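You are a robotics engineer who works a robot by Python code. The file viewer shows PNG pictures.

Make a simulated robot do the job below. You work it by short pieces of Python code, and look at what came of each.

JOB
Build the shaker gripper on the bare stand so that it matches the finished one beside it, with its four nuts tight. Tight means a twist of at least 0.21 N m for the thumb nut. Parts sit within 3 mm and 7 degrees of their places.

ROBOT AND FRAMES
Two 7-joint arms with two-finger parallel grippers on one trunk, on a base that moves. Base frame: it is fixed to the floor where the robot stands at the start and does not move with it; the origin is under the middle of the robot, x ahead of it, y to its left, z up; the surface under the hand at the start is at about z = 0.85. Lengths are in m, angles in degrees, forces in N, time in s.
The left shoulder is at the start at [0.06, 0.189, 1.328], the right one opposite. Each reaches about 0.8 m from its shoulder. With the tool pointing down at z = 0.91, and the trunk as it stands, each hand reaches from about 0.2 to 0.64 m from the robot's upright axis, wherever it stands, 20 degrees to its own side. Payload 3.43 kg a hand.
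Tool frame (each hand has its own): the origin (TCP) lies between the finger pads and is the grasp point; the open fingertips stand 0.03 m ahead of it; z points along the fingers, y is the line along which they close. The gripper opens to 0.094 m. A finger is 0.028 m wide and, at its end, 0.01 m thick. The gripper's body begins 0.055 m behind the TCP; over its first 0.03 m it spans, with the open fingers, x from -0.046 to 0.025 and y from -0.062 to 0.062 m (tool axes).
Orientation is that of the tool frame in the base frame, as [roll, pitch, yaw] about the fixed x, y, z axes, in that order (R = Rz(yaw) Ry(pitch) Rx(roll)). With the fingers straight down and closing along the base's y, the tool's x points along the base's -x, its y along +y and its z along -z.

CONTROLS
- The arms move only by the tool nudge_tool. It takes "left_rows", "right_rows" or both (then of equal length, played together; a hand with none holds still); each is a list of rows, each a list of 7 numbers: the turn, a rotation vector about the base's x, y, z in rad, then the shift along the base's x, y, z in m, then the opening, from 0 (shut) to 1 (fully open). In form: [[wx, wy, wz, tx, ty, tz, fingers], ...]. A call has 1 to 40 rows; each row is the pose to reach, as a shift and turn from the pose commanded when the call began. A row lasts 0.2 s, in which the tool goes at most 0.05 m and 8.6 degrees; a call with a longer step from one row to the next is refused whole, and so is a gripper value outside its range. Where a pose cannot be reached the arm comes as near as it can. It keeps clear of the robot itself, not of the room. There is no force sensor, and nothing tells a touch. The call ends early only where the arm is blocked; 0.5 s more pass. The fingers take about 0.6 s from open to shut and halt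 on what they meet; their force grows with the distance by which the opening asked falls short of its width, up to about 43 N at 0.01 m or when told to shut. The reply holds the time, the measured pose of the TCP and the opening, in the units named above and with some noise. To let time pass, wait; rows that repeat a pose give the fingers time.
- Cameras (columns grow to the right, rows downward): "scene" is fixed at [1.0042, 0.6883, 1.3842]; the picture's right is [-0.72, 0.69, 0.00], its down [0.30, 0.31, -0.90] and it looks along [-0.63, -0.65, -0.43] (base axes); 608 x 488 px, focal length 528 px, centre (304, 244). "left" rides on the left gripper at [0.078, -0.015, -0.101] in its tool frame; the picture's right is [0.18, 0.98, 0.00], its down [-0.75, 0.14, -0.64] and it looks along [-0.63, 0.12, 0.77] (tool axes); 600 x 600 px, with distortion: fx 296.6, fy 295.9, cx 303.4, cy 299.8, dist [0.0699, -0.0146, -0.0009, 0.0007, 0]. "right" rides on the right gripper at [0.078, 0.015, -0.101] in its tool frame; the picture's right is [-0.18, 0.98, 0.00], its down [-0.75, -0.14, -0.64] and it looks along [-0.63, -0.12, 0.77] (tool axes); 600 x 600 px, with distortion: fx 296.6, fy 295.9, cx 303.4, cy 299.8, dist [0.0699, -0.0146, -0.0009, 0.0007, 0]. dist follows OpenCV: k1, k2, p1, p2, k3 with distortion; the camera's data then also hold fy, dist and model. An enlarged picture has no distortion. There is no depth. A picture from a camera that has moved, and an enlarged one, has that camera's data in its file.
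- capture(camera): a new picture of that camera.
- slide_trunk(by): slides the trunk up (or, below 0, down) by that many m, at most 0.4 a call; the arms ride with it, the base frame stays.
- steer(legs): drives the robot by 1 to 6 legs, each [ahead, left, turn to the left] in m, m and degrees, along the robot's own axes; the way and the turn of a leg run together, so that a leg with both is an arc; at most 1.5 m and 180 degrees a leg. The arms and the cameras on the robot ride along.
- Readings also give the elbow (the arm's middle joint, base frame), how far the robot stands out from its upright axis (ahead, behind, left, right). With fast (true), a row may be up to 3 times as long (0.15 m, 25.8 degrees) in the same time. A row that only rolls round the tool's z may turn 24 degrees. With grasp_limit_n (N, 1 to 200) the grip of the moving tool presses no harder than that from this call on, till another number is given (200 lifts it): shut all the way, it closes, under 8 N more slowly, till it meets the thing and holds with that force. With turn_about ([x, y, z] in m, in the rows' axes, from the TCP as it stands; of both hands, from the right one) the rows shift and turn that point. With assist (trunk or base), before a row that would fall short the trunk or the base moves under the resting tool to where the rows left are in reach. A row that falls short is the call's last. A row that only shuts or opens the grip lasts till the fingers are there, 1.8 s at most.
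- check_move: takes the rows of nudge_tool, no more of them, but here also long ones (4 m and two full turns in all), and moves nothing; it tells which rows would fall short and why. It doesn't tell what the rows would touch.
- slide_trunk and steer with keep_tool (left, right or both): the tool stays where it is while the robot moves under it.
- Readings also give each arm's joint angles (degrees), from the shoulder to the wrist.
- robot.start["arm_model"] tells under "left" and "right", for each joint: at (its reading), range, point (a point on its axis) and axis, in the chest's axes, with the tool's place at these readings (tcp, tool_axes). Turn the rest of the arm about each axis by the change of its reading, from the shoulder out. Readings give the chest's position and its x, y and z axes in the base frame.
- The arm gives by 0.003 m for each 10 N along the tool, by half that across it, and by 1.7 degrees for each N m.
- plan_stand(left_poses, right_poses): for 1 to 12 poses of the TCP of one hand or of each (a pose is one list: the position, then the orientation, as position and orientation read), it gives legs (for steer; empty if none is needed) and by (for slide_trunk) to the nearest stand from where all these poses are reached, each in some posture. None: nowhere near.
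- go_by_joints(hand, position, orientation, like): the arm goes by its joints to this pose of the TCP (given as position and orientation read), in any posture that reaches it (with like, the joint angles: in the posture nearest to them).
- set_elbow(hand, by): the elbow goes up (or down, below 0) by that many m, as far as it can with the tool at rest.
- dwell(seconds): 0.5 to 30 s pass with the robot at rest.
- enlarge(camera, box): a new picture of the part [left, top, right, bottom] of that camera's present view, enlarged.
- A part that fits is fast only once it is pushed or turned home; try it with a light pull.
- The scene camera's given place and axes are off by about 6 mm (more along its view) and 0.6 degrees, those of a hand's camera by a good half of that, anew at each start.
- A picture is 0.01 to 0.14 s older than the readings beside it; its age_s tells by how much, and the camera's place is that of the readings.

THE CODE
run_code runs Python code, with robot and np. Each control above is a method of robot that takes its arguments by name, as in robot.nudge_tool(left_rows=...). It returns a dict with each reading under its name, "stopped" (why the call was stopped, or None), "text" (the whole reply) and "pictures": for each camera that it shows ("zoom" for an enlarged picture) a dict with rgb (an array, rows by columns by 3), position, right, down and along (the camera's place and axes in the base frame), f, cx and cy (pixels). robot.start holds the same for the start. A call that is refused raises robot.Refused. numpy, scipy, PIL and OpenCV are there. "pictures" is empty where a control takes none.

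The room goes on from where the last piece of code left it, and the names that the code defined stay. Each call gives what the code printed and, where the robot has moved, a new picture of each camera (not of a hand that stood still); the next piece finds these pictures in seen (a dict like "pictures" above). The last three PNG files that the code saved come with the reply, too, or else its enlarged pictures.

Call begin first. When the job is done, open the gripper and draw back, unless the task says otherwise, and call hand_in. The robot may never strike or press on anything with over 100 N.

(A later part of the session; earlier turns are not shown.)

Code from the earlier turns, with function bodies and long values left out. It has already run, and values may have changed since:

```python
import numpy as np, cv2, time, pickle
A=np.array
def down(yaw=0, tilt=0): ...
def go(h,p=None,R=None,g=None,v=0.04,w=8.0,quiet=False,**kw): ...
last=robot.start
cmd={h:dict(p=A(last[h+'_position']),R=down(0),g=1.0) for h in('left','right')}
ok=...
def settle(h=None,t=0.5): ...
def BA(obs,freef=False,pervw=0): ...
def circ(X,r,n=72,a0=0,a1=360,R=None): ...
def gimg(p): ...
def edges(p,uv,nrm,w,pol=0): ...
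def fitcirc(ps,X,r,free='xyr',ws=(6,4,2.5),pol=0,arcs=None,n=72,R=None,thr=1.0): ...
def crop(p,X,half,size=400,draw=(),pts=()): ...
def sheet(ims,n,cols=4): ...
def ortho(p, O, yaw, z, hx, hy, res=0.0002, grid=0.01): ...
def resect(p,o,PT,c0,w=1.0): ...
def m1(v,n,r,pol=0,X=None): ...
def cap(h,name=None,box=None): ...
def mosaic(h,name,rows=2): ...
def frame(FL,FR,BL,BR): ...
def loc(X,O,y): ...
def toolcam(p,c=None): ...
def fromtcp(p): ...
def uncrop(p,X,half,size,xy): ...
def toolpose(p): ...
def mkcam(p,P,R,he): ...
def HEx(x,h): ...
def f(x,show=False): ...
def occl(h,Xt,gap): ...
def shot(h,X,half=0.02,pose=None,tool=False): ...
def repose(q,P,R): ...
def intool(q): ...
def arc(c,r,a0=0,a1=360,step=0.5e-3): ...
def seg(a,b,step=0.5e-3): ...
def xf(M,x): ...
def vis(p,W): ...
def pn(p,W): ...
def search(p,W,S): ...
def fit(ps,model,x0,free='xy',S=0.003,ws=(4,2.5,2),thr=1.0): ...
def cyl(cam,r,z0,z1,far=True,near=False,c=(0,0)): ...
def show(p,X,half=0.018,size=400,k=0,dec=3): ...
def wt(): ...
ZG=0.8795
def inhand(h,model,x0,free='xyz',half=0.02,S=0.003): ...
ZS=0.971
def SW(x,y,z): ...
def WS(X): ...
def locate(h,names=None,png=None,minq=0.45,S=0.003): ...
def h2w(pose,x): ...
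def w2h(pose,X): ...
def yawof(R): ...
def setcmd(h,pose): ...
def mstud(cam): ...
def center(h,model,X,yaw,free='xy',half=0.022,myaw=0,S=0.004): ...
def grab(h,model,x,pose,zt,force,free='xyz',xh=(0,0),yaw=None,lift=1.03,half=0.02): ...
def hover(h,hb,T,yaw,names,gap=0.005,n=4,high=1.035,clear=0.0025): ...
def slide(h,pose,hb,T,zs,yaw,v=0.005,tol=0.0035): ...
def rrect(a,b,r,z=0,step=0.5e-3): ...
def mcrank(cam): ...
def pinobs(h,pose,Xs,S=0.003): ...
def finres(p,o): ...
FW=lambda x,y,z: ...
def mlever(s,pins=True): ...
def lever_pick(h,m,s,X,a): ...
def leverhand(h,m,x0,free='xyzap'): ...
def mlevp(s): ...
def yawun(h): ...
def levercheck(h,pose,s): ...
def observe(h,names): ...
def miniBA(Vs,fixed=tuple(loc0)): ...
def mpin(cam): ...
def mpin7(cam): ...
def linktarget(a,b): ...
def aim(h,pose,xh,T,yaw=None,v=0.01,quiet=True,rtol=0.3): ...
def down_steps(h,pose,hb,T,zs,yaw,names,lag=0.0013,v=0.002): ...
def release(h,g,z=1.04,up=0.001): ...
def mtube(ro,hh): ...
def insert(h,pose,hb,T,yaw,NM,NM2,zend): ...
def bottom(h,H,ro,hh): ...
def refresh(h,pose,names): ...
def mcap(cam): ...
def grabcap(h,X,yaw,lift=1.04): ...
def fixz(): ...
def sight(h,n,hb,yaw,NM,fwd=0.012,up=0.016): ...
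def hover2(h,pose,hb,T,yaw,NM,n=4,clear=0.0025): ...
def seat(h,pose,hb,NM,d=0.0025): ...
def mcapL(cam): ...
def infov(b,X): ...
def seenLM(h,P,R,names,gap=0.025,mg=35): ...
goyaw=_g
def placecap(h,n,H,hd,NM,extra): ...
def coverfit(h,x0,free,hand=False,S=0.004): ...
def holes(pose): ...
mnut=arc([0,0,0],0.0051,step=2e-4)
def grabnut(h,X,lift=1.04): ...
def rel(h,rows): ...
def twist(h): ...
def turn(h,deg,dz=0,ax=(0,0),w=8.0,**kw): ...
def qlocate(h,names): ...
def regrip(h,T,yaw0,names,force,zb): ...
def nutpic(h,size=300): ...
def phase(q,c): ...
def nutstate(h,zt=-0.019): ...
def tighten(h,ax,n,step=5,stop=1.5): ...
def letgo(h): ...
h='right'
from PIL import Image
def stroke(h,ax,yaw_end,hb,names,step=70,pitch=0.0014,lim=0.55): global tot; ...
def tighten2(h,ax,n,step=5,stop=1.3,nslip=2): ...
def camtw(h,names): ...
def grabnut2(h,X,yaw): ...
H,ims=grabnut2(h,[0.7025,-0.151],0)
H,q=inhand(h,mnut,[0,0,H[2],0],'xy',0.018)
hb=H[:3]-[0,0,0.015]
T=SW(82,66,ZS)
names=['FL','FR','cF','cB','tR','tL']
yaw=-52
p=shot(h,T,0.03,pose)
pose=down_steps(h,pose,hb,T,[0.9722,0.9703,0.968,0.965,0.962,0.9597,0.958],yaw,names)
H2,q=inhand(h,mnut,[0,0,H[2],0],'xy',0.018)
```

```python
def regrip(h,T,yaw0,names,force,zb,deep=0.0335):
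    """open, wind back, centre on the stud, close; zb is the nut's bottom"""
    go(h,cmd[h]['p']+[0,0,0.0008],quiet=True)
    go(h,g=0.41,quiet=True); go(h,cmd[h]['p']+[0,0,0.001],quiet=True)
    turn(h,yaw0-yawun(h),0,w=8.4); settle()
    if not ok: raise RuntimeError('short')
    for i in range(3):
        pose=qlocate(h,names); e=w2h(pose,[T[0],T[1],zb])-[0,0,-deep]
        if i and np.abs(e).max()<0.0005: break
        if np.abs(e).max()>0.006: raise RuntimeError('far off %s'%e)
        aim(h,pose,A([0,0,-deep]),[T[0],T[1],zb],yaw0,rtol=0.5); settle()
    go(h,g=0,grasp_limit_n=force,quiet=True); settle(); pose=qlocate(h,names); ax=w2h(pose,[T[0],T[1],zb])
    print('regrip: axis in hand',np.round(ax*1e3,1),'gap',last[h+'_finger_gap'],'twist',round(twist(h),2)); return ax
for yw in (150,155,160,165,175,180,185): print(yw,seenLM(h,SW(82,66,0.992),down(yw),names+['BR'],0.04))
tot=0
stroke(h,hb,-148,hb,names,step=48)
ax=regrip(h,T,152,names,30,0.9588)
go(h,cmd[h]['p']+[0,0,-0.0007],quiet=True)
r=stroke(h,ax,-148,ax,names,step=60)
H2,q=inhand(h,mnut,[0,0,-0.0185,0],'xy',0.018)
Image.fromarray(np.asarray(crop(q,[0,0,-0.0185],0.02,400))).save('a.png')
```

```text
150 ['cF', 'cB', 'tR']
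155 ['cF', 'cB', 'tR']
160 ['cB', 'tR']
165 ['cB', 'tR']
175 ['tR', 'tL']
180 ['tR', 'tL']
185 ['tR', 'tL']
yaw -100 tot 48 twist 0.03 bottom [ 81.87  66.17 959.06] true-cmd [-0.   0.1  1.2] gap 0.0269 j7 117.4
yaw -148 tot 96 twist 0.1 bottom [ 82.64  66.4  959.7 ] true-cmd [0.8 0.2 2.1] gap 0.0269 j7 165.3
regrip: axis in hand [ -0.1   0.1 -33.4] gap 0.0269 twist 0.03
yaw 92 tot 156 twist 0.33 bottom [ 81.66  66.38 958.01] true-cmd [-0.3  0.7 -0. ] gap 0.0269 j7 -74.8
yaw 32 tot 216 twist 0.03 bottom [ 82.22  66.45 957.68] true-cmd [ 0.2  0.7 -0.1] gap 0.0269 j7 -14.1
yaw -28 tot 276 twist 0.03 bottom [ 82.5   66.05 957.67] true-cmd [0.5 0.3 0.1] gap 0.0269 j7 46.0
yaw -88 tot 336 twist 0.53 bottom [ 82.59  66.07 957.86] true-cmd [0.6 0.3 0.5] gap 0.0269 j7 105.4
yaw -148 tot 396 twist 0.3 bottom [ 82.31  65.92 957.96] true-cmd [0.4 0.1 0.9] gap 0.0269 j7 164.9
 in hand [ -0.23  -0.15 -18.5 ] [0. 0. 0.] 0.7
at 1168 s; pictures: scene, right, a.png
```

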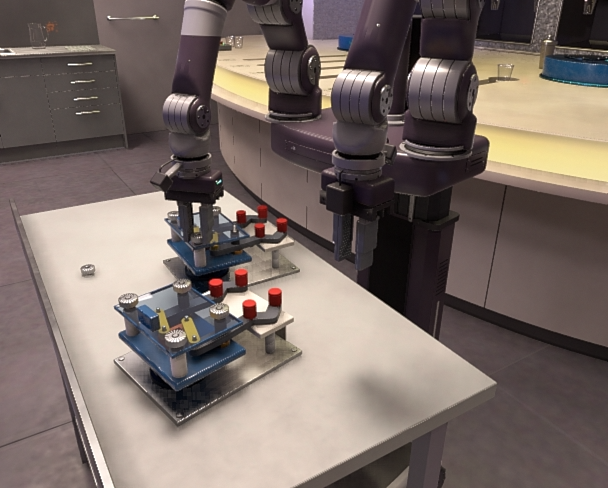

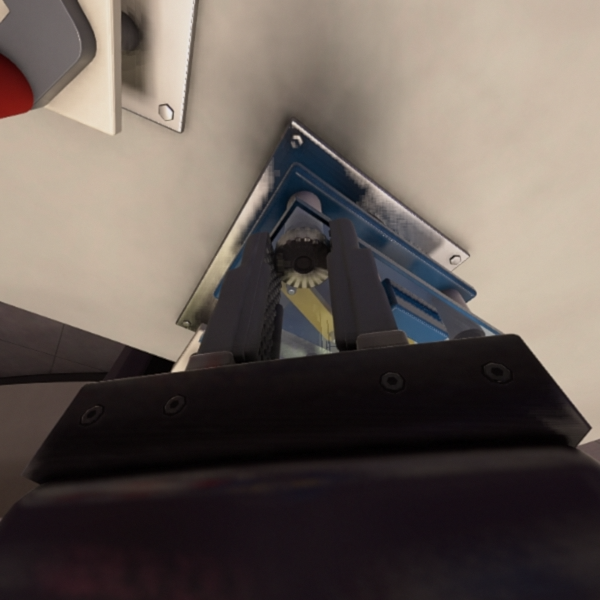

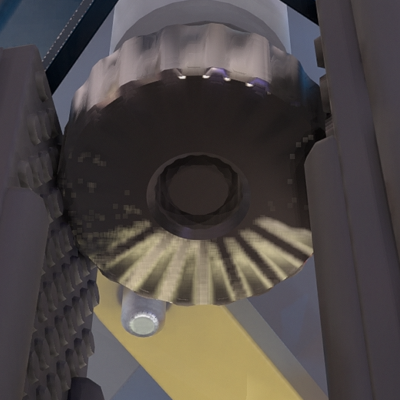

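```python
for k in range(2):
    zb=0.9592-0.00145*tot/360
    ax=regrip(h,T,152,names,30,zb)
    go(h,cmd[h]['p']+[0,0,-0.0007],quiet=True)
    r=stroke(h,ax,-148,ax,names,step=60,lim=0.7)
    if not r: break
H2,q=inhand(h,mnut,[0,0,-0.0185,0],'xy',0.018)
Image.fromarray(np.asarray(crop(q,[0,0,-0.0185],0.02,400))).save('a.png')
```

```text
regrip: axis in hand [ -0.2  -0.  -34. ] gap 0.027 twist 0.06
yaw 92 tot 456 twist 0.16 bottom [ 81.84  66.26 957.11] true-cmd [-0.2  0.1  1. ] gap 0.027 j7 -75.8
yaw 32 tot 516 twist 0.16 bottom [ 82.13  66.18 956.94] true-cmd [-0.  0.  1.] gap 0.027 j7 -15.0
yaw -28 tot 576 twist 0.06 bottom [ 82.22  65.97 956.86] true-cmd [ 0.1 -0.   1.2] gap 0.027 j7 45.2
yaw -88 tot 636 twist 0.06 bottom [ 82.77  66.62 957.68] true-cmd [0.8 0.5 2.2] gap 0.027 j7 105.0
yaw -148 tot 696 twist 0.06 bottom [ 82.73  66.3  957.76] true-cmd [0.7 0.  2.5] gap 0.027 j7 164.7
regrip: axis in hand [  0.1   0.1 -33.6] gap 0.0268 twist 0.1
yaw 92 tot 756 twist 0.1 bottom [ 81.64  66.27 955.56] true-cmd [-0.2  0.4  0.2] gap 0.0268 j7 -75.4
yaw 32 tot 816 twist -0.1 bottom [ 82.06  66.37 955.25] true-cmd [0.1 0.3 0.1] gap 0.0268 j7 -15.3
yaw -28 tot 876 twist 0.0 bottom [ 82.28  66.15 955.21] true-cmd [0.3 0.2 0.3] gap 0.0268 j7 45.0
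yaw -88 tot 936 twist 0.2 bottom [ 82.41  66.06 955.24] true-cmd [0.3 0.  0.5] gap 0.0268 j7 105.0
yaw -148 tot 996 twist -0.0 bottom [ 82.32  65.91 955.26] true-cmd [ 0.3 -0.   0.8] gap 0.0268 j7 165.6
 in hand [  0.12  -0.23 -18.5 ] [0. 0. 0.] 0.93
at 1220 s; pictures: scene, a.png
```

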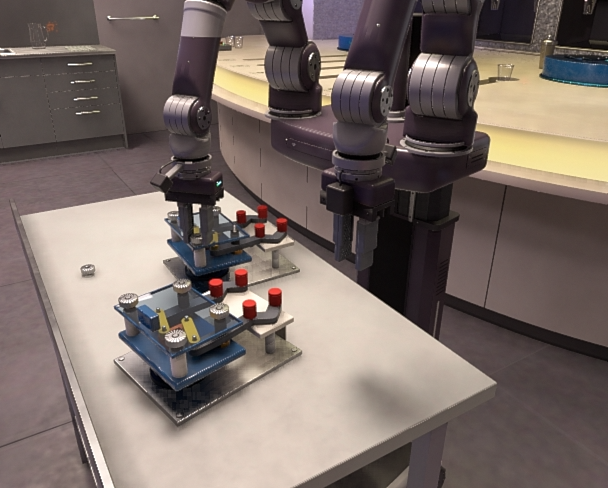

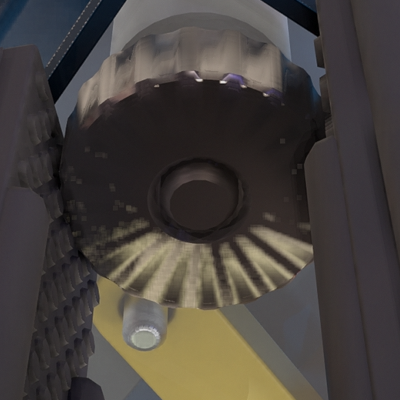

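```python
print(last['chest position'], last['left_position'])
def tighten3(h,ax,n,zt=-0.0185,step=5,stop=1.5,nslip=4):
    ims=[]; pr=None; s=0; k=0
    for i in range(n):
        t1=0
        if i: turn(h,-step,-0.0014*step/360,ax[:2]); t1=twist(h); settle()
        ph,mag,tv,c,im=nutstate(h,zt); ims.append(im); d=0 if pr is None else (ph-pr+6)%18-6; pr=ph; s+=d
        print(i,'yaw',round(yawun(h)),'twist',round(t1,2),round(tv,2),'slip',round(d,1),'nut turned',round(i*step-s,1),'mag',round(mag,2),'centre',np.round(c[:2]*1e3,1),'gap',last[h+'_finger_gap'])
        if d>0.6*step and mag>0.4: k+=1
        if t1>stop or not ok or k>=nslip or last[h+'_joint angles'][6]>160: break
    return ims
ax=regrip(h,T,152,names,200,0.9551,deep=0.033)
go(h,cmd[h]['p']+[0,0,-0.0004],quiet=True)
r=stroke(h,ax,8,ax,names,step=36,lim=0.5)
ims=tighten3(h,ax,26,zt=-0.018)
sheet(ims[-12:],'a.png',6)
```

```text
[0.112, 0.0013, 1.241] [0.4771, 0.2619, 1.0588]
regrip: axis in hand [ -0.7   0.2 -33. ] gap 0.0266 twist 0.03
yaw 116 tot 1032 twist 0.13 bottom [ 81.46  66.16 954.21] true-cmd [-1.1  0.7 -0.3] gap 0.0266 j7 -99.8
yaw 80 tot 1068 twist 0.03 bottom [ 81.63  66.45 954.13] true-cmd [-0.9  0.9 -0.3] gap 0.0266 j7 -63.9
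yaw 44 tot 1104 twist 0.33 bottom [ 82.02  66.52 954.19] true-cmd [-0.6  0.8 -0.1] gap 0.0266 j7 -27.9
yaw 8 tot 1140 twist 0.43 bottom [ 82.06  66.54 954.33] true-cmd [-0.6  1.   0.2] gap 0.0266 j7 8.5
0 yaw 8 twist 0 0.44 slip 0 nut turned 0 mag 0.13 centre [-0.4 -0.2] gap 0.0266
1 yaw 3 twist 0.63 0.34 slip 0.7 nut turned 4.3 mag 0.17 centre [-0.4 -0.2] gap 0.0266
2 yaw -2 twist 0.73 0.31 slip 0.4 nut turned 8.8 mag 0.23 centre [-0.4 -0.2] gap 0.0266
3 yaw -7 twist 0.53 0.25 slip 0.8 nut turned 13.0 mag 0.38 centre [-0.4 -0.2] gap 0.0266
4 yaw -12 twist 0.63 0.3 slip 1.6 nut turned 16.4 mag 0.5 centre [-0.  -0.2] gap 0.0268
5 yaw -17 twist 0.63 0.37 slip 4.4 nut turned 17.0 mag 0.5 centre [ 0.5 -0.2] gap 0.0268
6 yaw -22 twist 0.33 0.25 slip 4.7 nut turned 17.3 mag 0.49 centre [ 0.6 -0.2] gap 0.0262
7 yaw -27 twist 0.63 0.33 slip 4.9 nut turned 17.4 mag 0.39 centre [ 0.1 -0.2] gap 0.0261
8 yaw -32 twist 0.43 0.26 slip 3.1 nut turned 19.3 mag 0.31 centre [-0.4 -0.1] gap 0.026
9 yaw -37 twist 0.53 0.16 slip 0.3 nut turned 24.0 mag 0.49 centre [-0.5 -0.1] gap 0.026
10 yaw -42 twist 0.63 0.23 slip 0.4 nut turned 28.6 mag 0.64 centre [-0.8 -0.2] gap 0.026
11 yaw -47 twist 0.83 0.44 slip 0.1 nut turned 33.6 mag 0.67 centre [-0.7 -0.3] gap 0.026
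12 yaw -52 twist 1.13 0.55 slip 0.5 nut turned 38.1 mag 0.69 centre [-0.8 -0.2] gap 0.026
13 yaw -57 twist 0.83 0.5 slip 0.1 nut turned 43.0 mag 0.71 centre [-0.8 -0.2] gap 0.026
14 yaw -62 twist 0.83 0.31 slip 0.3 nut turned 47.7 mag 0.72 centre [-0.9 -0.2] gap 0.0261
15 yaw -67 twist 1.23 1.16 slip 0.9 nut turned 51.8 mag 0.72 centre [-1.  -0.3] gap 0.0261
16 yaw -72 twist 0.93 0.86 slip 5.3 nut turned 51.5 mag 0.71 centre [-0.8 -0.2] gap 0.0269
17 yaw -77 twist 0.73 0.57 slip 5.2 nut turned 51.3 mag 0.71 centre [-1.5 -0.3] gap 0.027
at 1260 s; pictures: scene, right, a.png
```

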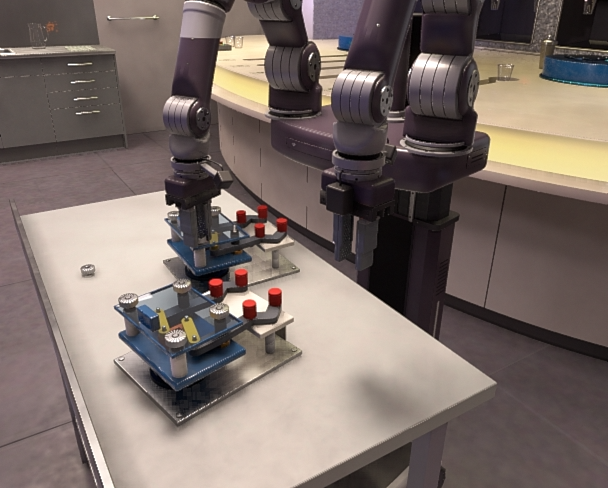

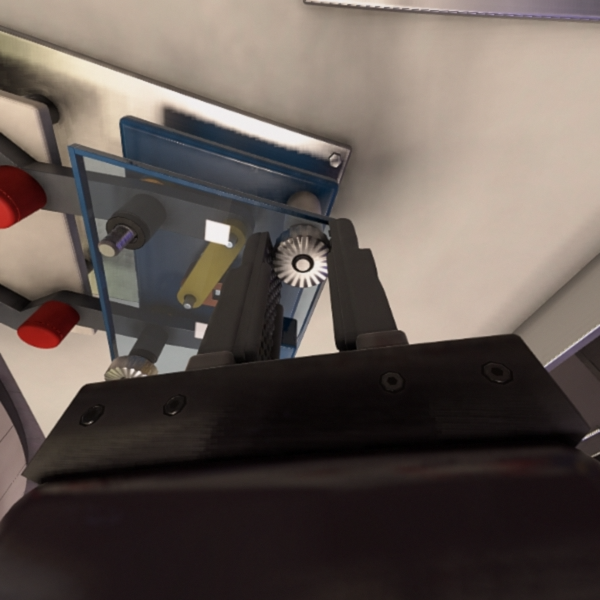

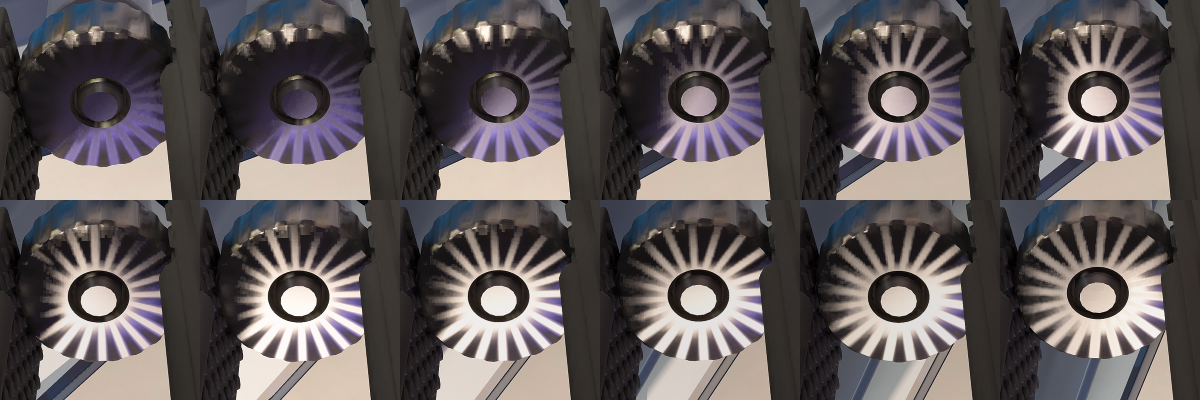

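```python
letgo(h)
def onnut(h,T,yaw0,names,zb=0.9542,deep=0.033):
    goyaw(h,[T[0],T[1],1.04],yaw0,0.41); go(h,[T[0],T[1],zb+deep+0.022],quiet=True); settle()
    pose=locate(h,names,minq=0.35); aim(h,pose,A([0,0,-deep]),[T[0],T[1],zb+0.008],yaw0); settle()
    for i in range(4):
        pose=qlocate(h,names); e=w2h(pose,[T[0],T[1],zb])-[0,0,-deep]
        if i and np.abs(e).max()<0.0004: break
        aim(h,pose,A([0,0,-deep]),[T[0],T[1],zb],yaw0,rtol=0.5); settle()
    print('open',camtw(h,names),np.round(e*1e3,1),nutstate(h,-0.018)[:3])
T=SW(82,-66,ZS); names=['FL','FR','cF','cB','tR','tL']
onnut(h,T,-30,names)
go(h,g=0,grasp_limit_n=200,quiet=True); settle(); pose=qlocate(h,names); ax=w2h(pose,[T[0],T[1],0.9542]); print(ax,camtw(h,names))
ims=tighten3(h,ax,12,zt=-0.018,nslip=8)
sheet(ims[-12:],'a.png',6)
```

```text
locate ['FR', 'cF', 'cB', 'tR'] corr [-0.5  0.5 -1.2 -0.8  0.2 -1.2] res 2.6 sd [0.08 0.09 0.2 ] true-cmd [-1.6  0.2 -2.3] [-0.32  0.34  0.08]
open (0.03240244791256729, array([ 0.2, -0.1, -0.2])) [-0.2 -0.   0.2] (1.4347757635036176, 0.6299680422334779, 0.057892072203267114)
[-0.0007 -0.     -0.033 ] (0.07098671929897717, array([ 0.4, -0.5, -0. ]))
0 yaw -30 twist 0 0.08 slip 0 nut turned 0 mag 0.45 centre [-0.2 -0.2] gap 0.0263
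1 yaw -35 twist 1.01 0.52 slip 3.3 nut turned 1.7 mag 0.65 centre [ 0.4 -0.3] gap 0.0264
2 yaw -40 twist 0.71 0.65 slip 4.7 nut turned 2.1 mag 0.62 centre [-0.6 -0.1] gap 0.0266
3 yaw -45 twist 0.71 0.61 slip 5.2 nut turned 1.9 mag 0.62 centre [-0.4 -0.2] gap 0.0266
4 yaw -50 twist 0.21 0.2 slip 5.3 nut turned 1.6 mag 0.55 centre [-1.1 -0.1] gap 0.0263
5 yaw -55 twist 0.11 0.11 slip 5.0 nut turned 1.6 mag 0.5 centre [-1.1 -0.1] gap 0.0261
6 yaw -60 twist 0.71 0.58 slip 4.7 nut turned 1.9 mag 0.55 centre [-1.  -0.1] gap 0.0262
7 yaw -65 twist 0.91 0.71 slip 4.8 nut turned 2.1 mag 0.59 centre [-0.7 -0.1] gap 0.0264
8 yaw -70 twist 0.41 0.39 slip 5.3 nut turned 1.9 mag 0.65 centre [-0.4 -0.1] gap 0.0267
at 1278 s; pictures: scene, right, a.png
```

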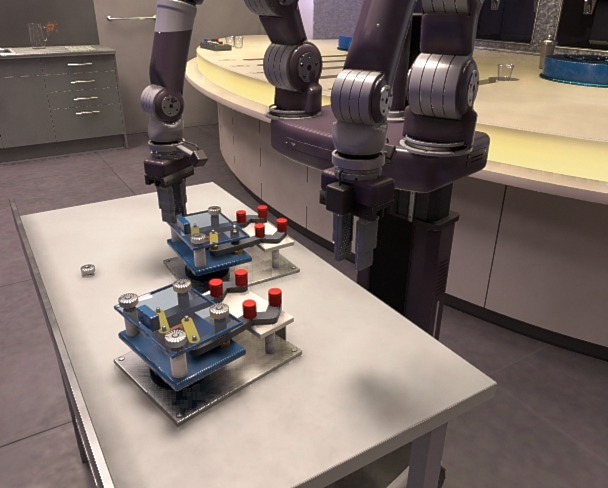

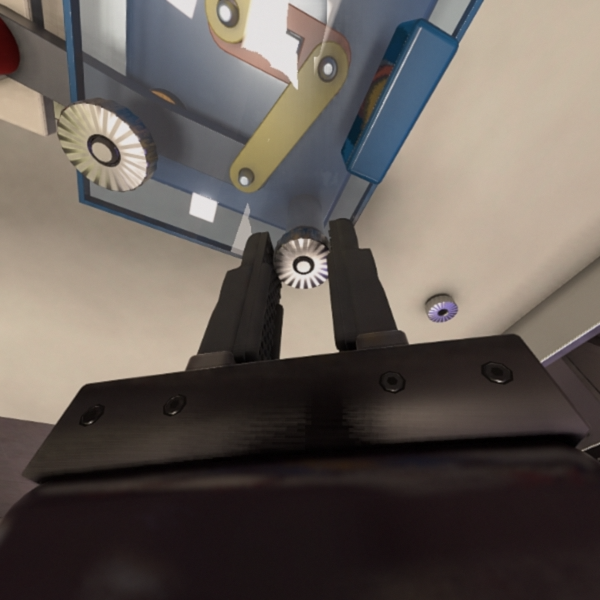

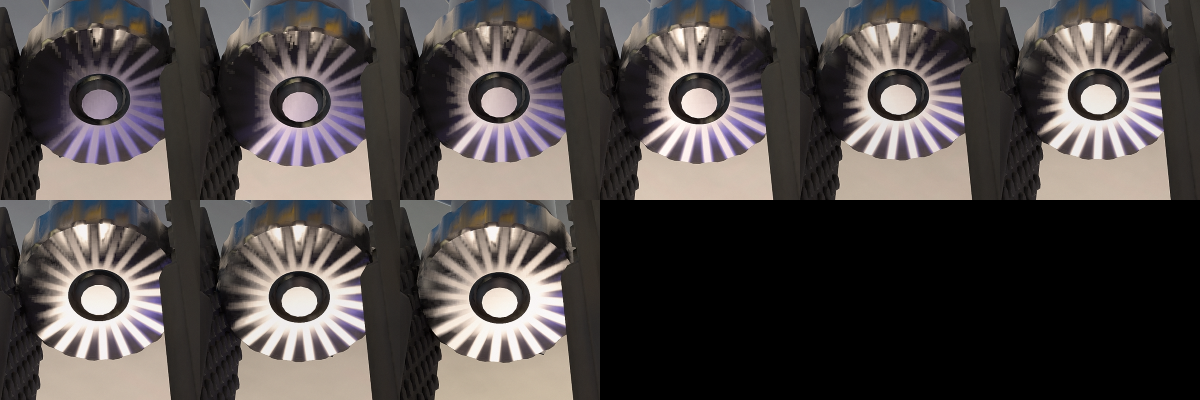

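```python
letgo(h)
H,ims=grabnut2(h,[0.6482,-0.3072],0)
sheet(ims,'a.png',3)
```

```text
settled [ 0.6476 -0.3079  0.9102] err [-0.6 -0.7  0.7] rot [ 0.1 -0.2  0.1] gap 0.0428
 part [ 0.6471 -0.3083  0.8647  0.    ] 1.0 in hand frame [ -1.3  -1.3 -45.4]
 part [ 0.6475 -0.3091  0.8647  0.    ] 0.97 in hand frame [ -0.7   0.2 -23.7]
 settled [ 0.6467 -0.3082  0.8833] err [-0.7  0.9  0.6] rot [ 0.1 -0.1 -0. ] gap 0.0428
 settled [ 0.6447 -0.3076  0.8842] err [-2.7  1.5  1.5] rot [ 0.1  0.  -0. ] gap 0.0267
 gap 0.0267
 gap 0.0267
 gap 0.0267
[0.8833 0.8829 0.8821 0.8834]
 in hand [  0.87   0.03 -18.22] [0. 0. 0.] 0.89
at 1293 s; pictures: scene, right, a.png
```

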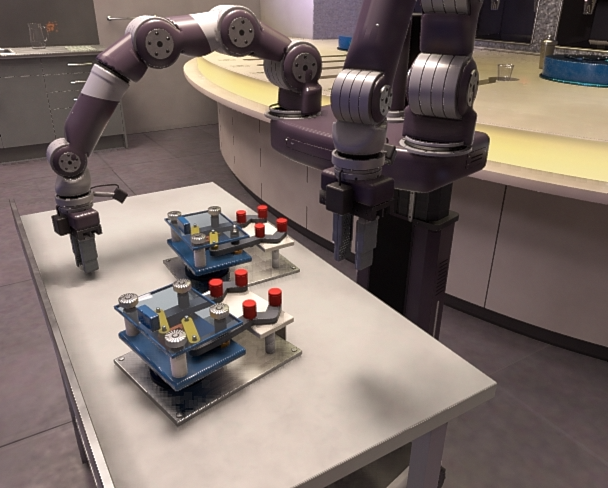

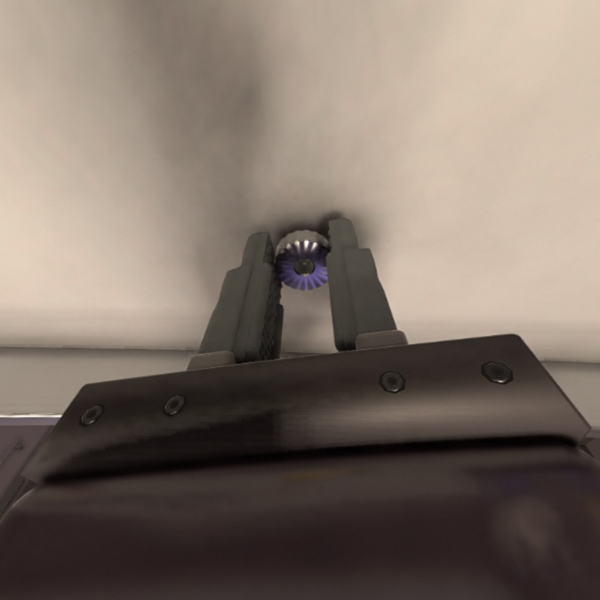

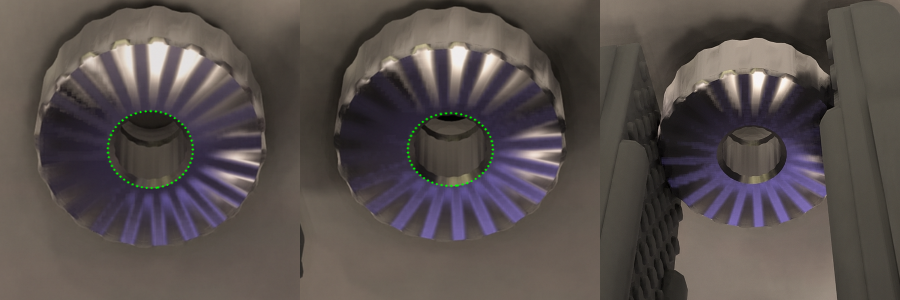

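```python
for z in (0.91,0.97,1.04):
    go(h,cmd[h]['p']*[1,1,0]+[0,0,z],v=0.025,quiet=True)
    if not ok or last['right_finger_gap']<0.025: raise RuntimeError('lost or short')
settle(); H,q=inhand(h,mnut,[0,0,H[2],0],'xy',0.018)
hb=H[:3]-[0,0,0.015]
T=SW(0,50,ZS); names=['FR','cF','cB','tR','tL']; yaw=172
pose=hover(h,hb,T,yaw,names)
print(last['right_finger_gap'],last['right_joint angles'])
p=shot(h,T,0.03,pose); Image.fromarray(np.asarray(crop(p,T,0.03,500))).save('a.png')
```

```text
in hand [  0.91   0.02 -18.22] [0. 0. 0.] 0.84
 locate ['FR', 'cF', 'cB', 'tR', 'tL'] corr [-1.4  0.9 -1.3  0.2 -0.3 -1.1] res 1.8 sd [0.11 0.09 0.19] true-cmd [-1.8  1.9 -0.6] [-0.55  0.08 -0.15]
  at [ -2.17  51.18 978.45]
 locate ['FR', 'cF', 'cB', 'tR', 'tL'] corr [-1.4  1.  -0.2 -0.1 -0.3 -0.7] res 1.8 sd [0.1  0.09 0.18] true-cmd [0.  0.2 0.2] [ 0.18  0.17 -0.15]
  at [ -0.12  50.28 973.71]
0.0267 [-22.1, 13.0, 39.0, 112.5, 1.0, 15.5, -150.5]
at 1304 s; pictures: scene, right, a.png
```

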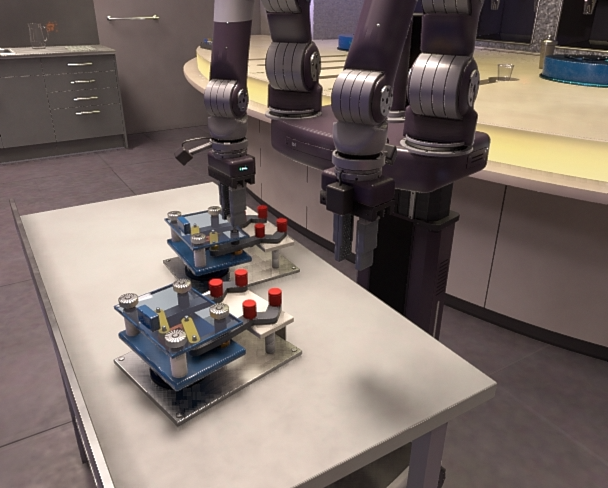

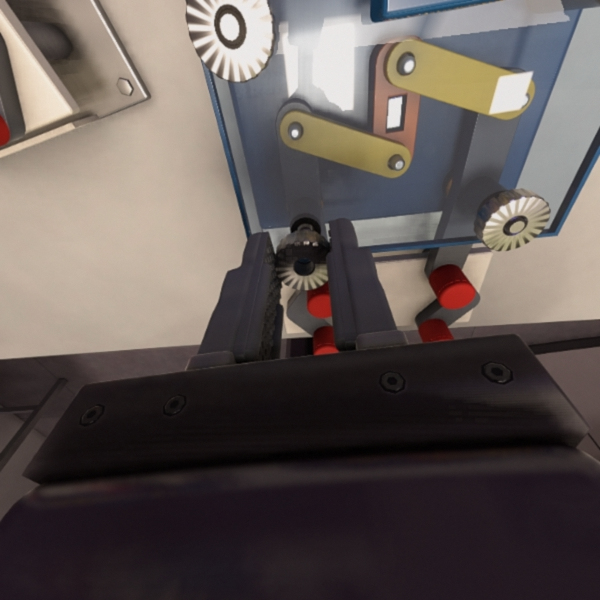

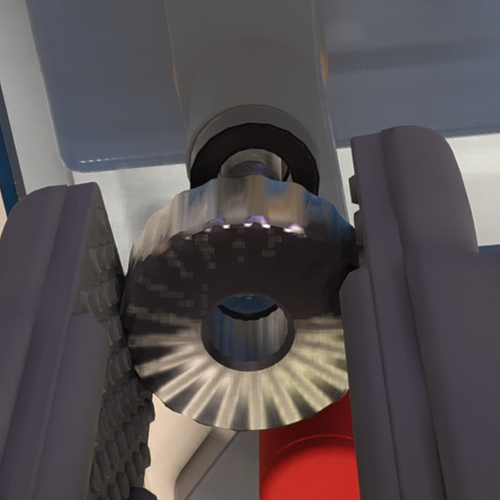

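```python
pose=down_steps(h,pose,hb,T,[0.9703,0.968,0.965,0.962,0.9597,0.958],yaw,names)
H2,q=inhand(h,mnut,[0,0,H[2],0],'xy',0.018)
print(last['right_finger_gap'],twist(h))
Image.fromarray(np.asarray(crop(q,[0,0,H[2]],0.02,400))).save('a.png')
```

```text
locate ['FR', 'cF', 'cB', 'tR', 'tL'] corr [-0.5  0.9 -1.5 -0.1 -0.4 -1.5] res 2.3 sd [0.1  0.08 0.18] true-cmd [ 1.1 -0.3  0.1] [ 0.04 -0.04  0.01]
  want z 970.3 at [  1.12  49.96 970.45]
 locate ['FR', 'cF', 'cB', 'tR', 'tL'] corr [-1.   0.7 -2.1  0.2 -0.6 -1.2] res 2.3 sd [0.1  0.09 0.18] true-cmd [-0.2 -0.5  0.1] [-0.05  0.01 -0.01]
  want z 968.0 at [ -0.12  49.4  968.07]
 locate ['FR', 'cF', 'cB', 'tR', 'tL'] corr [-0.5  0.8 -0.9 -0.  -0.6 -0.5] res 1.9 sd [0.1  0.08 0.17] true-cmd [ 0.1 -0.2 -0.6] [-0.01  0.03 -0.01]
  want z 965.0 at [  0.14  49.86 964.41]
 locate ['FR', 'cF', 'cB', 'tR', 'tL'] corr [-0.8  0.5 -1.  -0.4 -0.6 -0.7] res 2.3 sd [0.1  0.07 0.17] true-cmd [-0.2  0.3  0.3] [ 0.04 -0.16  0.  ]
  want z 962.0 at [ -0.2   50.28 962.3 ]
 locate ['FR', 'cF', 'cB', 'tR', 'tL'] corr [-0.9  0.4 -1.1 -0.3 -0.7 -1.1] res 2.2 sd [0.09 0.07 0.17] true-cmd [-0.1  0.2  0.4] [-0.07  0.03  0.02]
  want z 959.7 at [ -0.12  50.13 960.1 ]
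 locate ['FR', 'cF', 'cB', 'tR', 'tL'] corr [-1.6 -0.  -1.3 -0.1 -0.5 -0.6] res 2.3 sd [0.09 0.07 0.16] true-cmd [ 0.  -0.1  1.4] [-0.06 -0.02 -0.01]
  want z 958.0 at [  0.08  49.92 959.36]
held up
 in hand [  0.42   0.06 -18.22] [0. 0. 0.] 0.99
0.0267 0.04114948501068463
at 1311 s; pictures: scene, right, a.png
```

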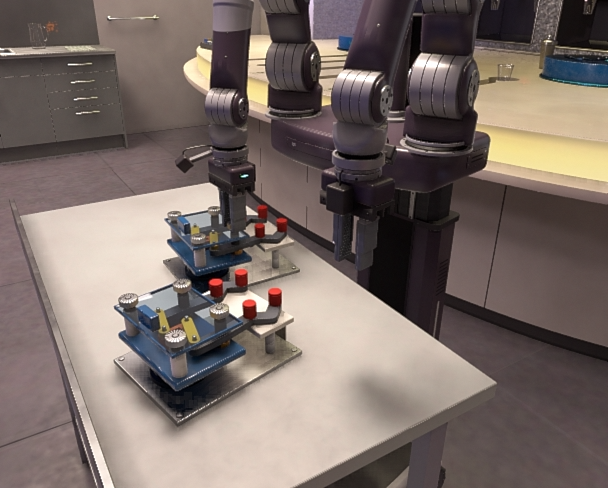

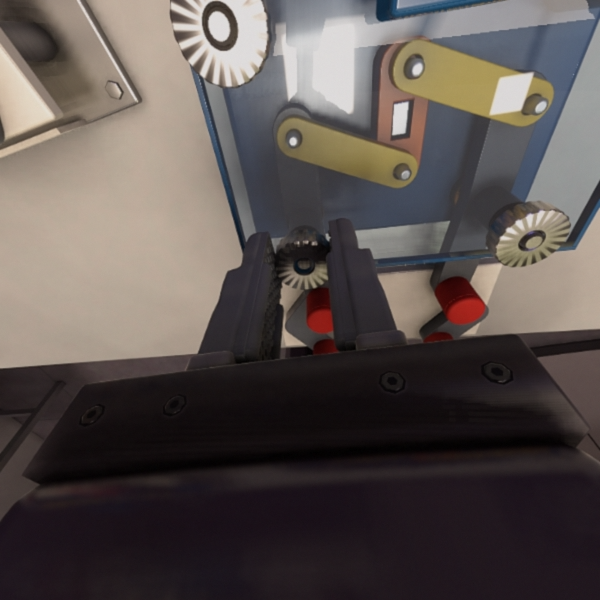

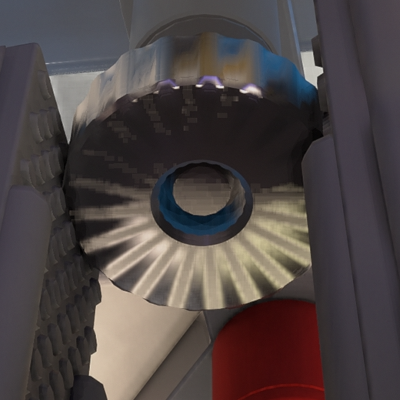

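```python
tot=0
r=stroke(h,(hb+H2[:3]-[0,0,0.015])/2,-140,hb,names,step=52,lim=0.7)
if r:
    ax=regrip(h,T,175,names,30,0.9593-0.00145*tot/360)
    go(h,cmd[h]['p']+[0,0,-0.0007],quiet=True)
    r=stroke(h,ax,-140,ax,names,step=63,lim=0.7)
H2,q=inhand(h,mnut,[0,0,-0.0185,0],'xy',0.018)
Image.fromarray(np.asarray(crop(q,[0,0,-0.0185],0.02,400))).save('a.png')
```

```text
yaw 120 tot 52 twist 0.14 bottom [  0.05  49.77 959.68] true-cmd [-0.2 -0.3  1.9] gap 0.0262 j7 -97.8
yaw 68 tot 104 twist 0.04 bottom [ -0.4   49.66 959.45] true-cmd [-0.9 -0.2  1.9] gap 0.0262 j7 -44.4
yaw 16 tot 156 twist 0.54 bottom [ -0.27  49.85 958.74] true-cmd [-0.5  0.1  1.3] gap 0.0262 j7 6.6
yaw -36 tot 208 twist -0.06 bottom [ -0.08  49.99 958.5 ] true-cmd [-0.4  0.4  1.3] gap 0.0261 j7 59.1
yaw -88 tot 260 twist -0.06 bottom [  0.55  48.65 959.68] true-cmd [ 0.1 -1.1  2.7] gap 0.0261 j7 110.3
yaw -140 tot 312 twist 0.1 bottom [ -0.12  49.93 958.25] true-cmd [-0.1  0.1  1.5] gap 0.0261 j7 161.3
regrip: axis in hand [  0.3  -0.1 -33.9] gap 0.0266 twist 0.21
yaw 112 tot 375 twist 0.21 bottom [  0.07  49.85 958.34] true-cmd [ 0.1 -0.1  1.6] gap 0.0266 j7 -88.7
yaw 49 tot 438 twist 0.31 bottom [ -0.06  49.79 957.44] true-cmd [0.1 0.1 0.9] gap 0.0266 j7 -25.5
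yaw -14 tot 501 twist 0.11 bottom [ -0.12  49.82 957.41] true-cmd [ 0.2 -0.   1.2] gap 0.0266 j7 36.9
yaw -77 tot 564 twist 0.11 bottom [ -0.38  50.61 957.74] true-cmd [0.1 0.7 1.7] gap 0.0266 j7 98.5
yaw -140 tot 627 twist 0.2 bottom [ -0.07  50.15 957.18] true-cmd [0.2 0.1 1.4] gap 0.0265 j7 161.1
 in hand [ -0.05  -0.14 -18.5 ] [0. 0. 0.] 0.74
at 1351 s; pictures: scene, right, a.png
```

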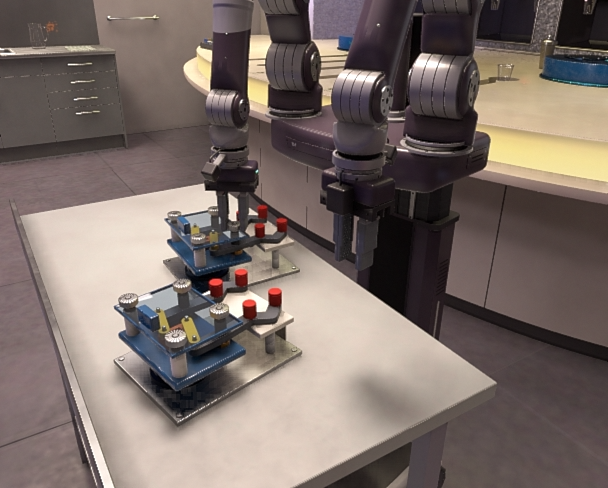

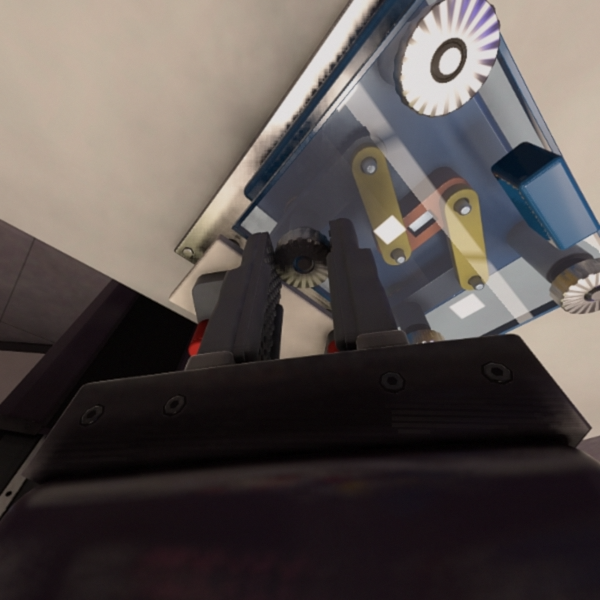

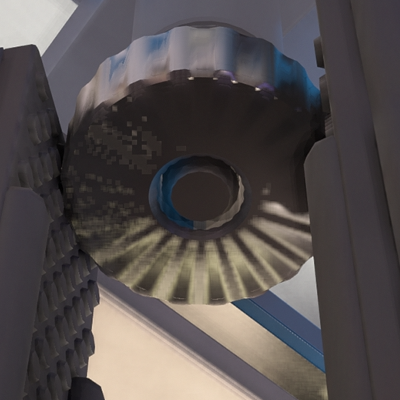

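```python
ax=regrip(h,T,175,names,30,0.9593-0.00145*tot/360)
go(h,cmd[h]['p']+[0,0,-0.0005],quiet=True)
r=stroke(h,ax,-140,ax,names,step=63,lim=0.7)
if r:
    ax=regrip(h,T,175,names,200,0.9593-0.00145*tot/360,deep=0.033)
    go(h,cmd[h]['p']+[0,0,-0.0003],quiet=True)
    r=stroke(h,ax,10,ax,names,step=55,lim=0.6)
H2,q=inhand(h,mnut,[0,0,-0.018,0],'xy',0.018)
Image.fromarray(np.asarray(crop(q,[0,0,-0.018],0.02,400))).save('a.png')
```

```text
regrip: axis in hand [ -0.3  -0.  -33.8] gap 0.0266 twist 0.01
yaw 112 tot 690 twist 0.11 bottom [  0.01  49.79 957.2 ] true-cmd [-0.4 -0.4  1.4] gap 0.0266 j7 -91.0
yaw 49 tot 753 twist 0.11 bottom [ -0.09  49.78 956.21] true-cmd [-0.5  0.   0.7] gap 0.0265 j7 -24.9
yaw -14 tot 816 twist -0.19 bottom [  0.04  49.84 956.13] true-cmd [-0.3  0.   0.8] gap 0.0265 j7 38.2
yaw -77 tot 879 twist -0.39 bottom [ -0.38  50.78 956.91] true-cmd [-0.3  0.8  1.9] gap 0.0265 j7 99.0
yaw -140 tot 942 twist -0.09 bottom [ -0.15  50.   955.97] true-cmd [-0.4 -0.1  1.2] gap 0.0265 j7 161.2
regrip: axis in hand [ -0.7  -0.1 -33. ] gap 0.0265 twist 0.13
yaw 120 tot 997 twist 0.23 bottom [  0.08  49.79 955.77] true-cmd [-0.8 -0.2  0.8] gap 0.0265 j7 -98.3
yaw 65 tot 1052 twist -0.17 bottom [ -0.44  49.59 955.56] true-cmd [-1.3 -0.   0.8] gap 0.0265 j7 -41.4
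yaw 10 tot 1107 twist -0.07 bottom [ -0.19  49.83 954.91] true-cmd [-0.7  0.2  0.4] gap 0.0265 j7 12.9
 in hand [ -0.69  -0.06 -18.  ] [0. 0. 0.] 0.77
at 1397 s; pictures: scene, right, a.png
```

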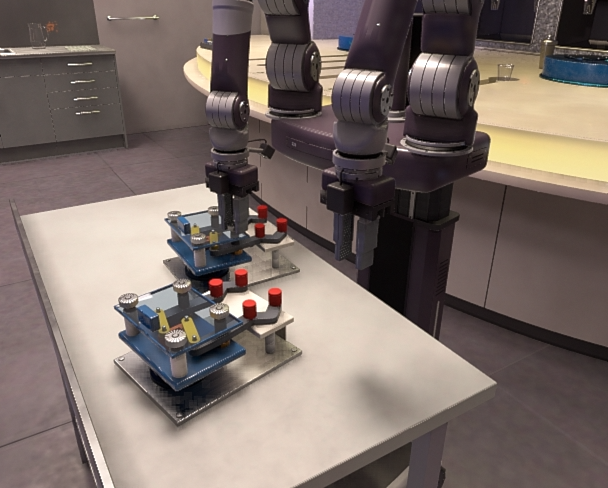

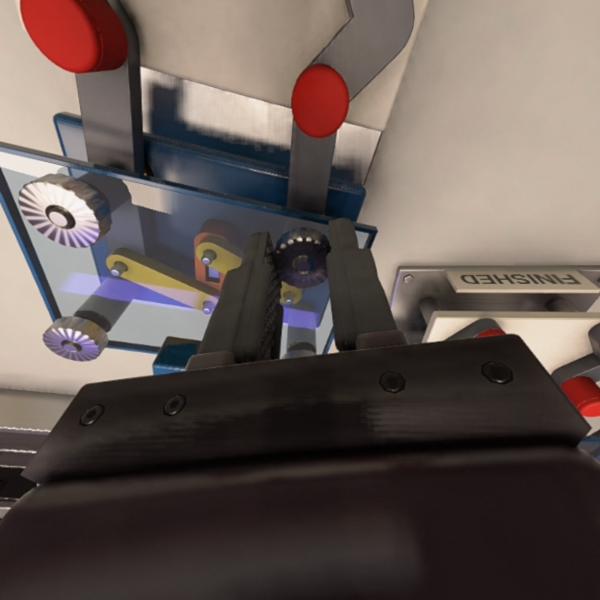

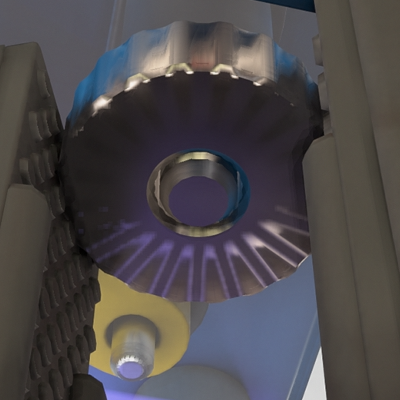

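```python
r=stroke(h,ax,-15,ax,names,step=25,lim=0.6)
ims=tighten3(h,ax,24,zt=-0.018,nslip=6)
sheet(ims[-12:],'a.png',6)
```

```text
yaw -15 tot 1132 twist -0.07 bottom [ -0.22  49.87 954.85] true-cmd [-0.8  0.3  0.4] gap 0.0265 j7 38.4
0 yaw -15 twist 0 -0.03 slip 0 nut turned 0 mag 0.29 centre [-0.7 -0.1] gap 0.0265
1 yaw -20 twist 0.33 0.06 slip 0.4 nut turned 4.6 mag 0.35 centre [-0.7 -0.1] gap 0.0265
2 yaw -25 twist 0.33 0.07 slip -0.4 nut turned 9.9 mag 0.45 centre [-0.7 -0.1] gap 0.0265
3 yaw -30 twist 0.73 0.56 slip 0.0 nut turned 14.9 mag 0.56 centre [-0.8 -0. ] gap 0.0265
4 yaw -35 twist 0.83 0.48 slip 0.0 nut turned 19.9 mag 0.62 centre [-0.8 -0.1] gap 0.0265
5 yaw -40 twist 0.53 0.23 slip 0.1 nut turned 24.8 mag 0.68 centre [-0.9 -0.1] gap 0.0265
6 yaw -45 twist 0.53 0.3 slip 0.1 nut turned 29.8 mag 0.7 centre [-0.9 -0.1] gap 0.0266
7 yaw -50 twist 0.53 0.28 slip 0.3 nut turned 34.5 mag 0.7 centre [-0.9 -0.1] gap 0.0266
8 yaw -55 twist 0.63 0.34 slip 0.2 nut turned 39.3 mag 0.72 centre [-0.9 -0.1] gap 0.0266
9 yaw -60 twist 0.43 0.13 slip 0.3 nut turned 44.0 mag 0.72 centre [-0.9 -0.1] gap 0.0266
10 yaw -65 twist 0.43 0.31 slip 0.2 nut turned 48.8 mag 0.72 centre [-0.9 -0.1] gap 0.0266
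11 yaw -70 twist 0.53 0.17 slip 0.1 nut turned 53.7 mag 0.71 centre [-0.9 -0.1] gap 0.0266
12 yaw -75 twist 0.63 0.51 slip 0.8 nut turned 57.9 mag 0.71 centre [-1.  -0.1] gap 0.0266
13 yaw -80 twist 0.73 0.32 slip 1.5 nut turned 61.4 mag 0.71 centre [-0.9 -0.1] gap 0.0266
14 yaw -85 twist 0.43 0.13 slip 3.7 nut turned 62.7 mag 0.71 centre [-0.3 -0.1] gap 0.0266
15 yaw -90 twist 0.33 0.2 slip 4.7 nut turned 63.0 mag 0.71 centre [-0.7 -0.1] gap 0.0264
16 yaw -95 twist 0.13 0.08 slip 4.9 nut turned 63.1 mag 0.72 centre [-0.8 -0.2] gap 0.0261
17 yaw -100 twist 0.53 0.25 slip 4.0 nut turned 64.1 mag 0.71 centre [-1.1 -0.2] gap 0.026
18 yaw -105 twist 0.83 0.64 slip 0.4 nut turned 68.7 mag 0.71 centre [-1.  -0.2] gap 0.026
19 yaw -110 twist 1.13 0.44 slip 0.3 nut turned 73.4 mag 0.71 centre [-0.9 -0.1] gap 0.026
20 yaw -115 twist 0.93 0.49 slip 0.2 nut turned 78.1 mag 0.71 centre [-0.8 -0.1] gap 0.026
21 yaw -120 twist 1.23 0.68 slip 0.2 nut turned 82.9 mag 0.69 centre [-0.8 -0.1] gap 0.026
22 yaw -125 twist 0.83 0.47 slip 0.7 nut turned 87.2 mag 0.62 centre [-0.6 -0.1] gap 0.0261
23 yaw -130 twist 1.03 0.61 slip 0.1 nut turned 92.2 mag 0.5 centre [-0.6 -0.1] gap 0.0261
at 1423 s; pictures: scene, right, a.png
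```

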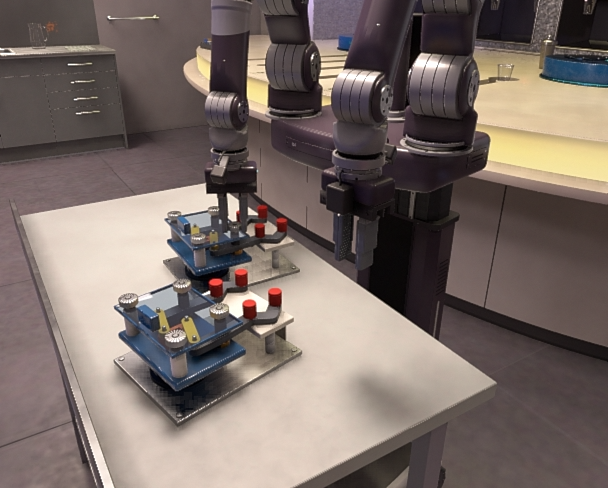

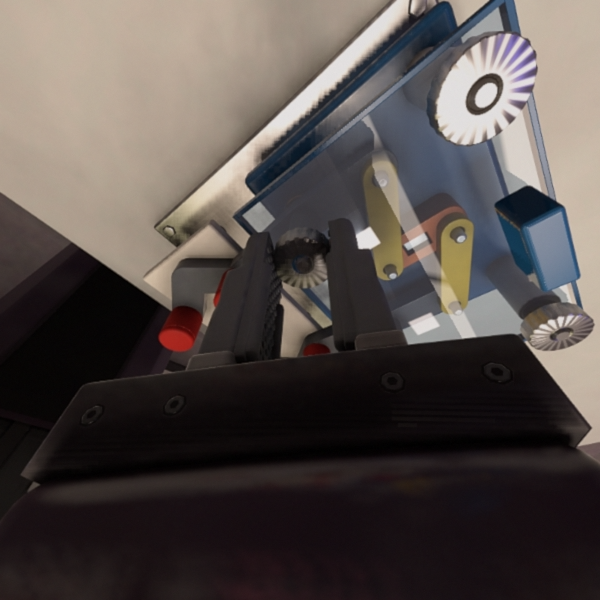

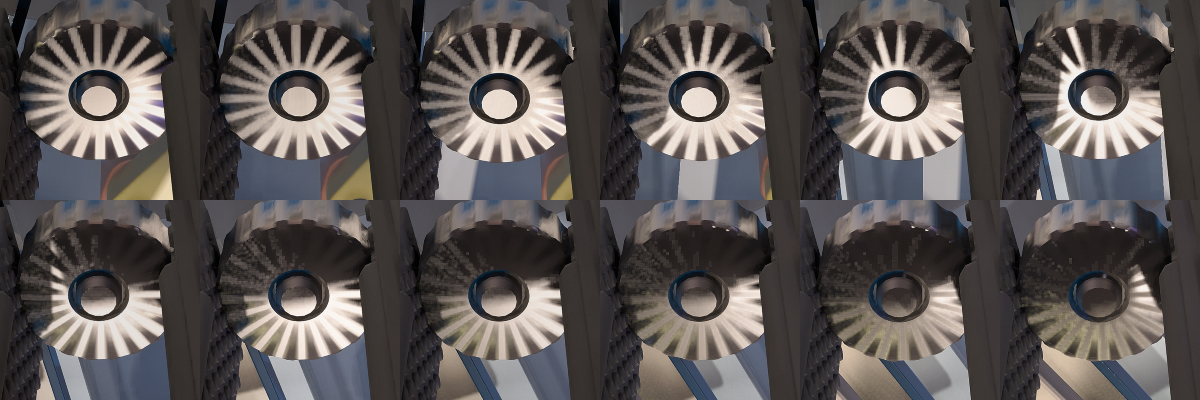

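```python
ph0=nutstate(h,-0.018)[0]; print('good phase',ph0)
ax=regrip(h,T,-130+108,names,200,0.9543,deep=0.033)
print(nutstate(h,-0.018)[:3])
ims=tighten3(h,ax,20,zt=-0.018,step=3,nslip=7)
sheet(ims[-12:],'a.png',6)
```

```text
good phase -6.591810947735526
regrip: axis in hand [  0.9  -0.9 -33.9] gap 0.0268 twist -0.07
(-5.561097576495736, 0.4606343801293402, -0.031565303475690004)
0 yaw -22 twist 0 -0.03 slip 0 nut turned 0 mag 0.46 centre [ 0.3 -0.2] gap 0.0268
1 yaw -25 twist 0.53 0.28 slip 1.8 nut turned 1.2 mag 0.49 centre [-0.1 -0.1] gap 0.0268
2 yaw -28 twist 0.73 0.54 slip 2.5 nut turned 1.7 mag 0.53 centre [-0.7 -0.1] gap 0.0267
3 yaw -31 twist 0.53 0.45 slip 3.3 nut turned 1.4 mag 0.57 centre [-0.8 -0.1] gap 0.0264
4 yaw -34 twist 0.73 0.58 slip 2.8 nut turned 1.6 mag 0.63 centre [-0.7 -0.1] gap 0.0263
5 yaw -37 twist 0.63 0.51 slip 2.9 nut turned 1.7 mag 0.65 centre [-0.6 -0.1] gap 0.0263
6 yaw -40 twist 0.93 0.64 slip 2.3 nut turned 2.5 mag 0.68 centre [-0.3 -0.1] gap 0.0263
7 yaw -43 twist 0.73 0.37 slip 1.7 nut turned 3.8 mag 0.7 centre [-0.2 -0.1] gap 0.0264
8 yaw -46 twist 1.23 0.79 slip 0.4 nut turned 6.3 mag 0.7 centre [-0.2 -0.1] gap 0.0264
9 yaw -49 twist 1.23 0.61 slip 0.5 nut turned 8.8 mag 0.72 centre [-0.2 -0.1] gap 0.0264
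10 yaw -52 twist 1.03 0.55 slip 0.3 nut turned 11.5 mag 0.73 centre [-0.2 -0.1] gap 0.0262
11 yaw -55 twist 1.03 0.6 slip 0.2 nut turned 14.3 mag 0.73 centre [-0.2 -0.1] gap 0.0262
12 yaw -58 twist 1.13 0.65 slip 0.4 nut turned 16.9 mag 0.72 centre [-0.3 -0.1] gap 0.0262
13 yaw -61 twist 1.13 0.59 slip 1.6 nut turned 18.3 mag 0.72 centre [-0.4 -0.2] gap 0.0263
14 yaw -64 twist 1.13 0.64 slip 2.2 nut turned 19.1 mag 0.71 centre [-0.3 -0.1] gap 0.0267
at 1447 s; pictures: scene, right, a.png
```

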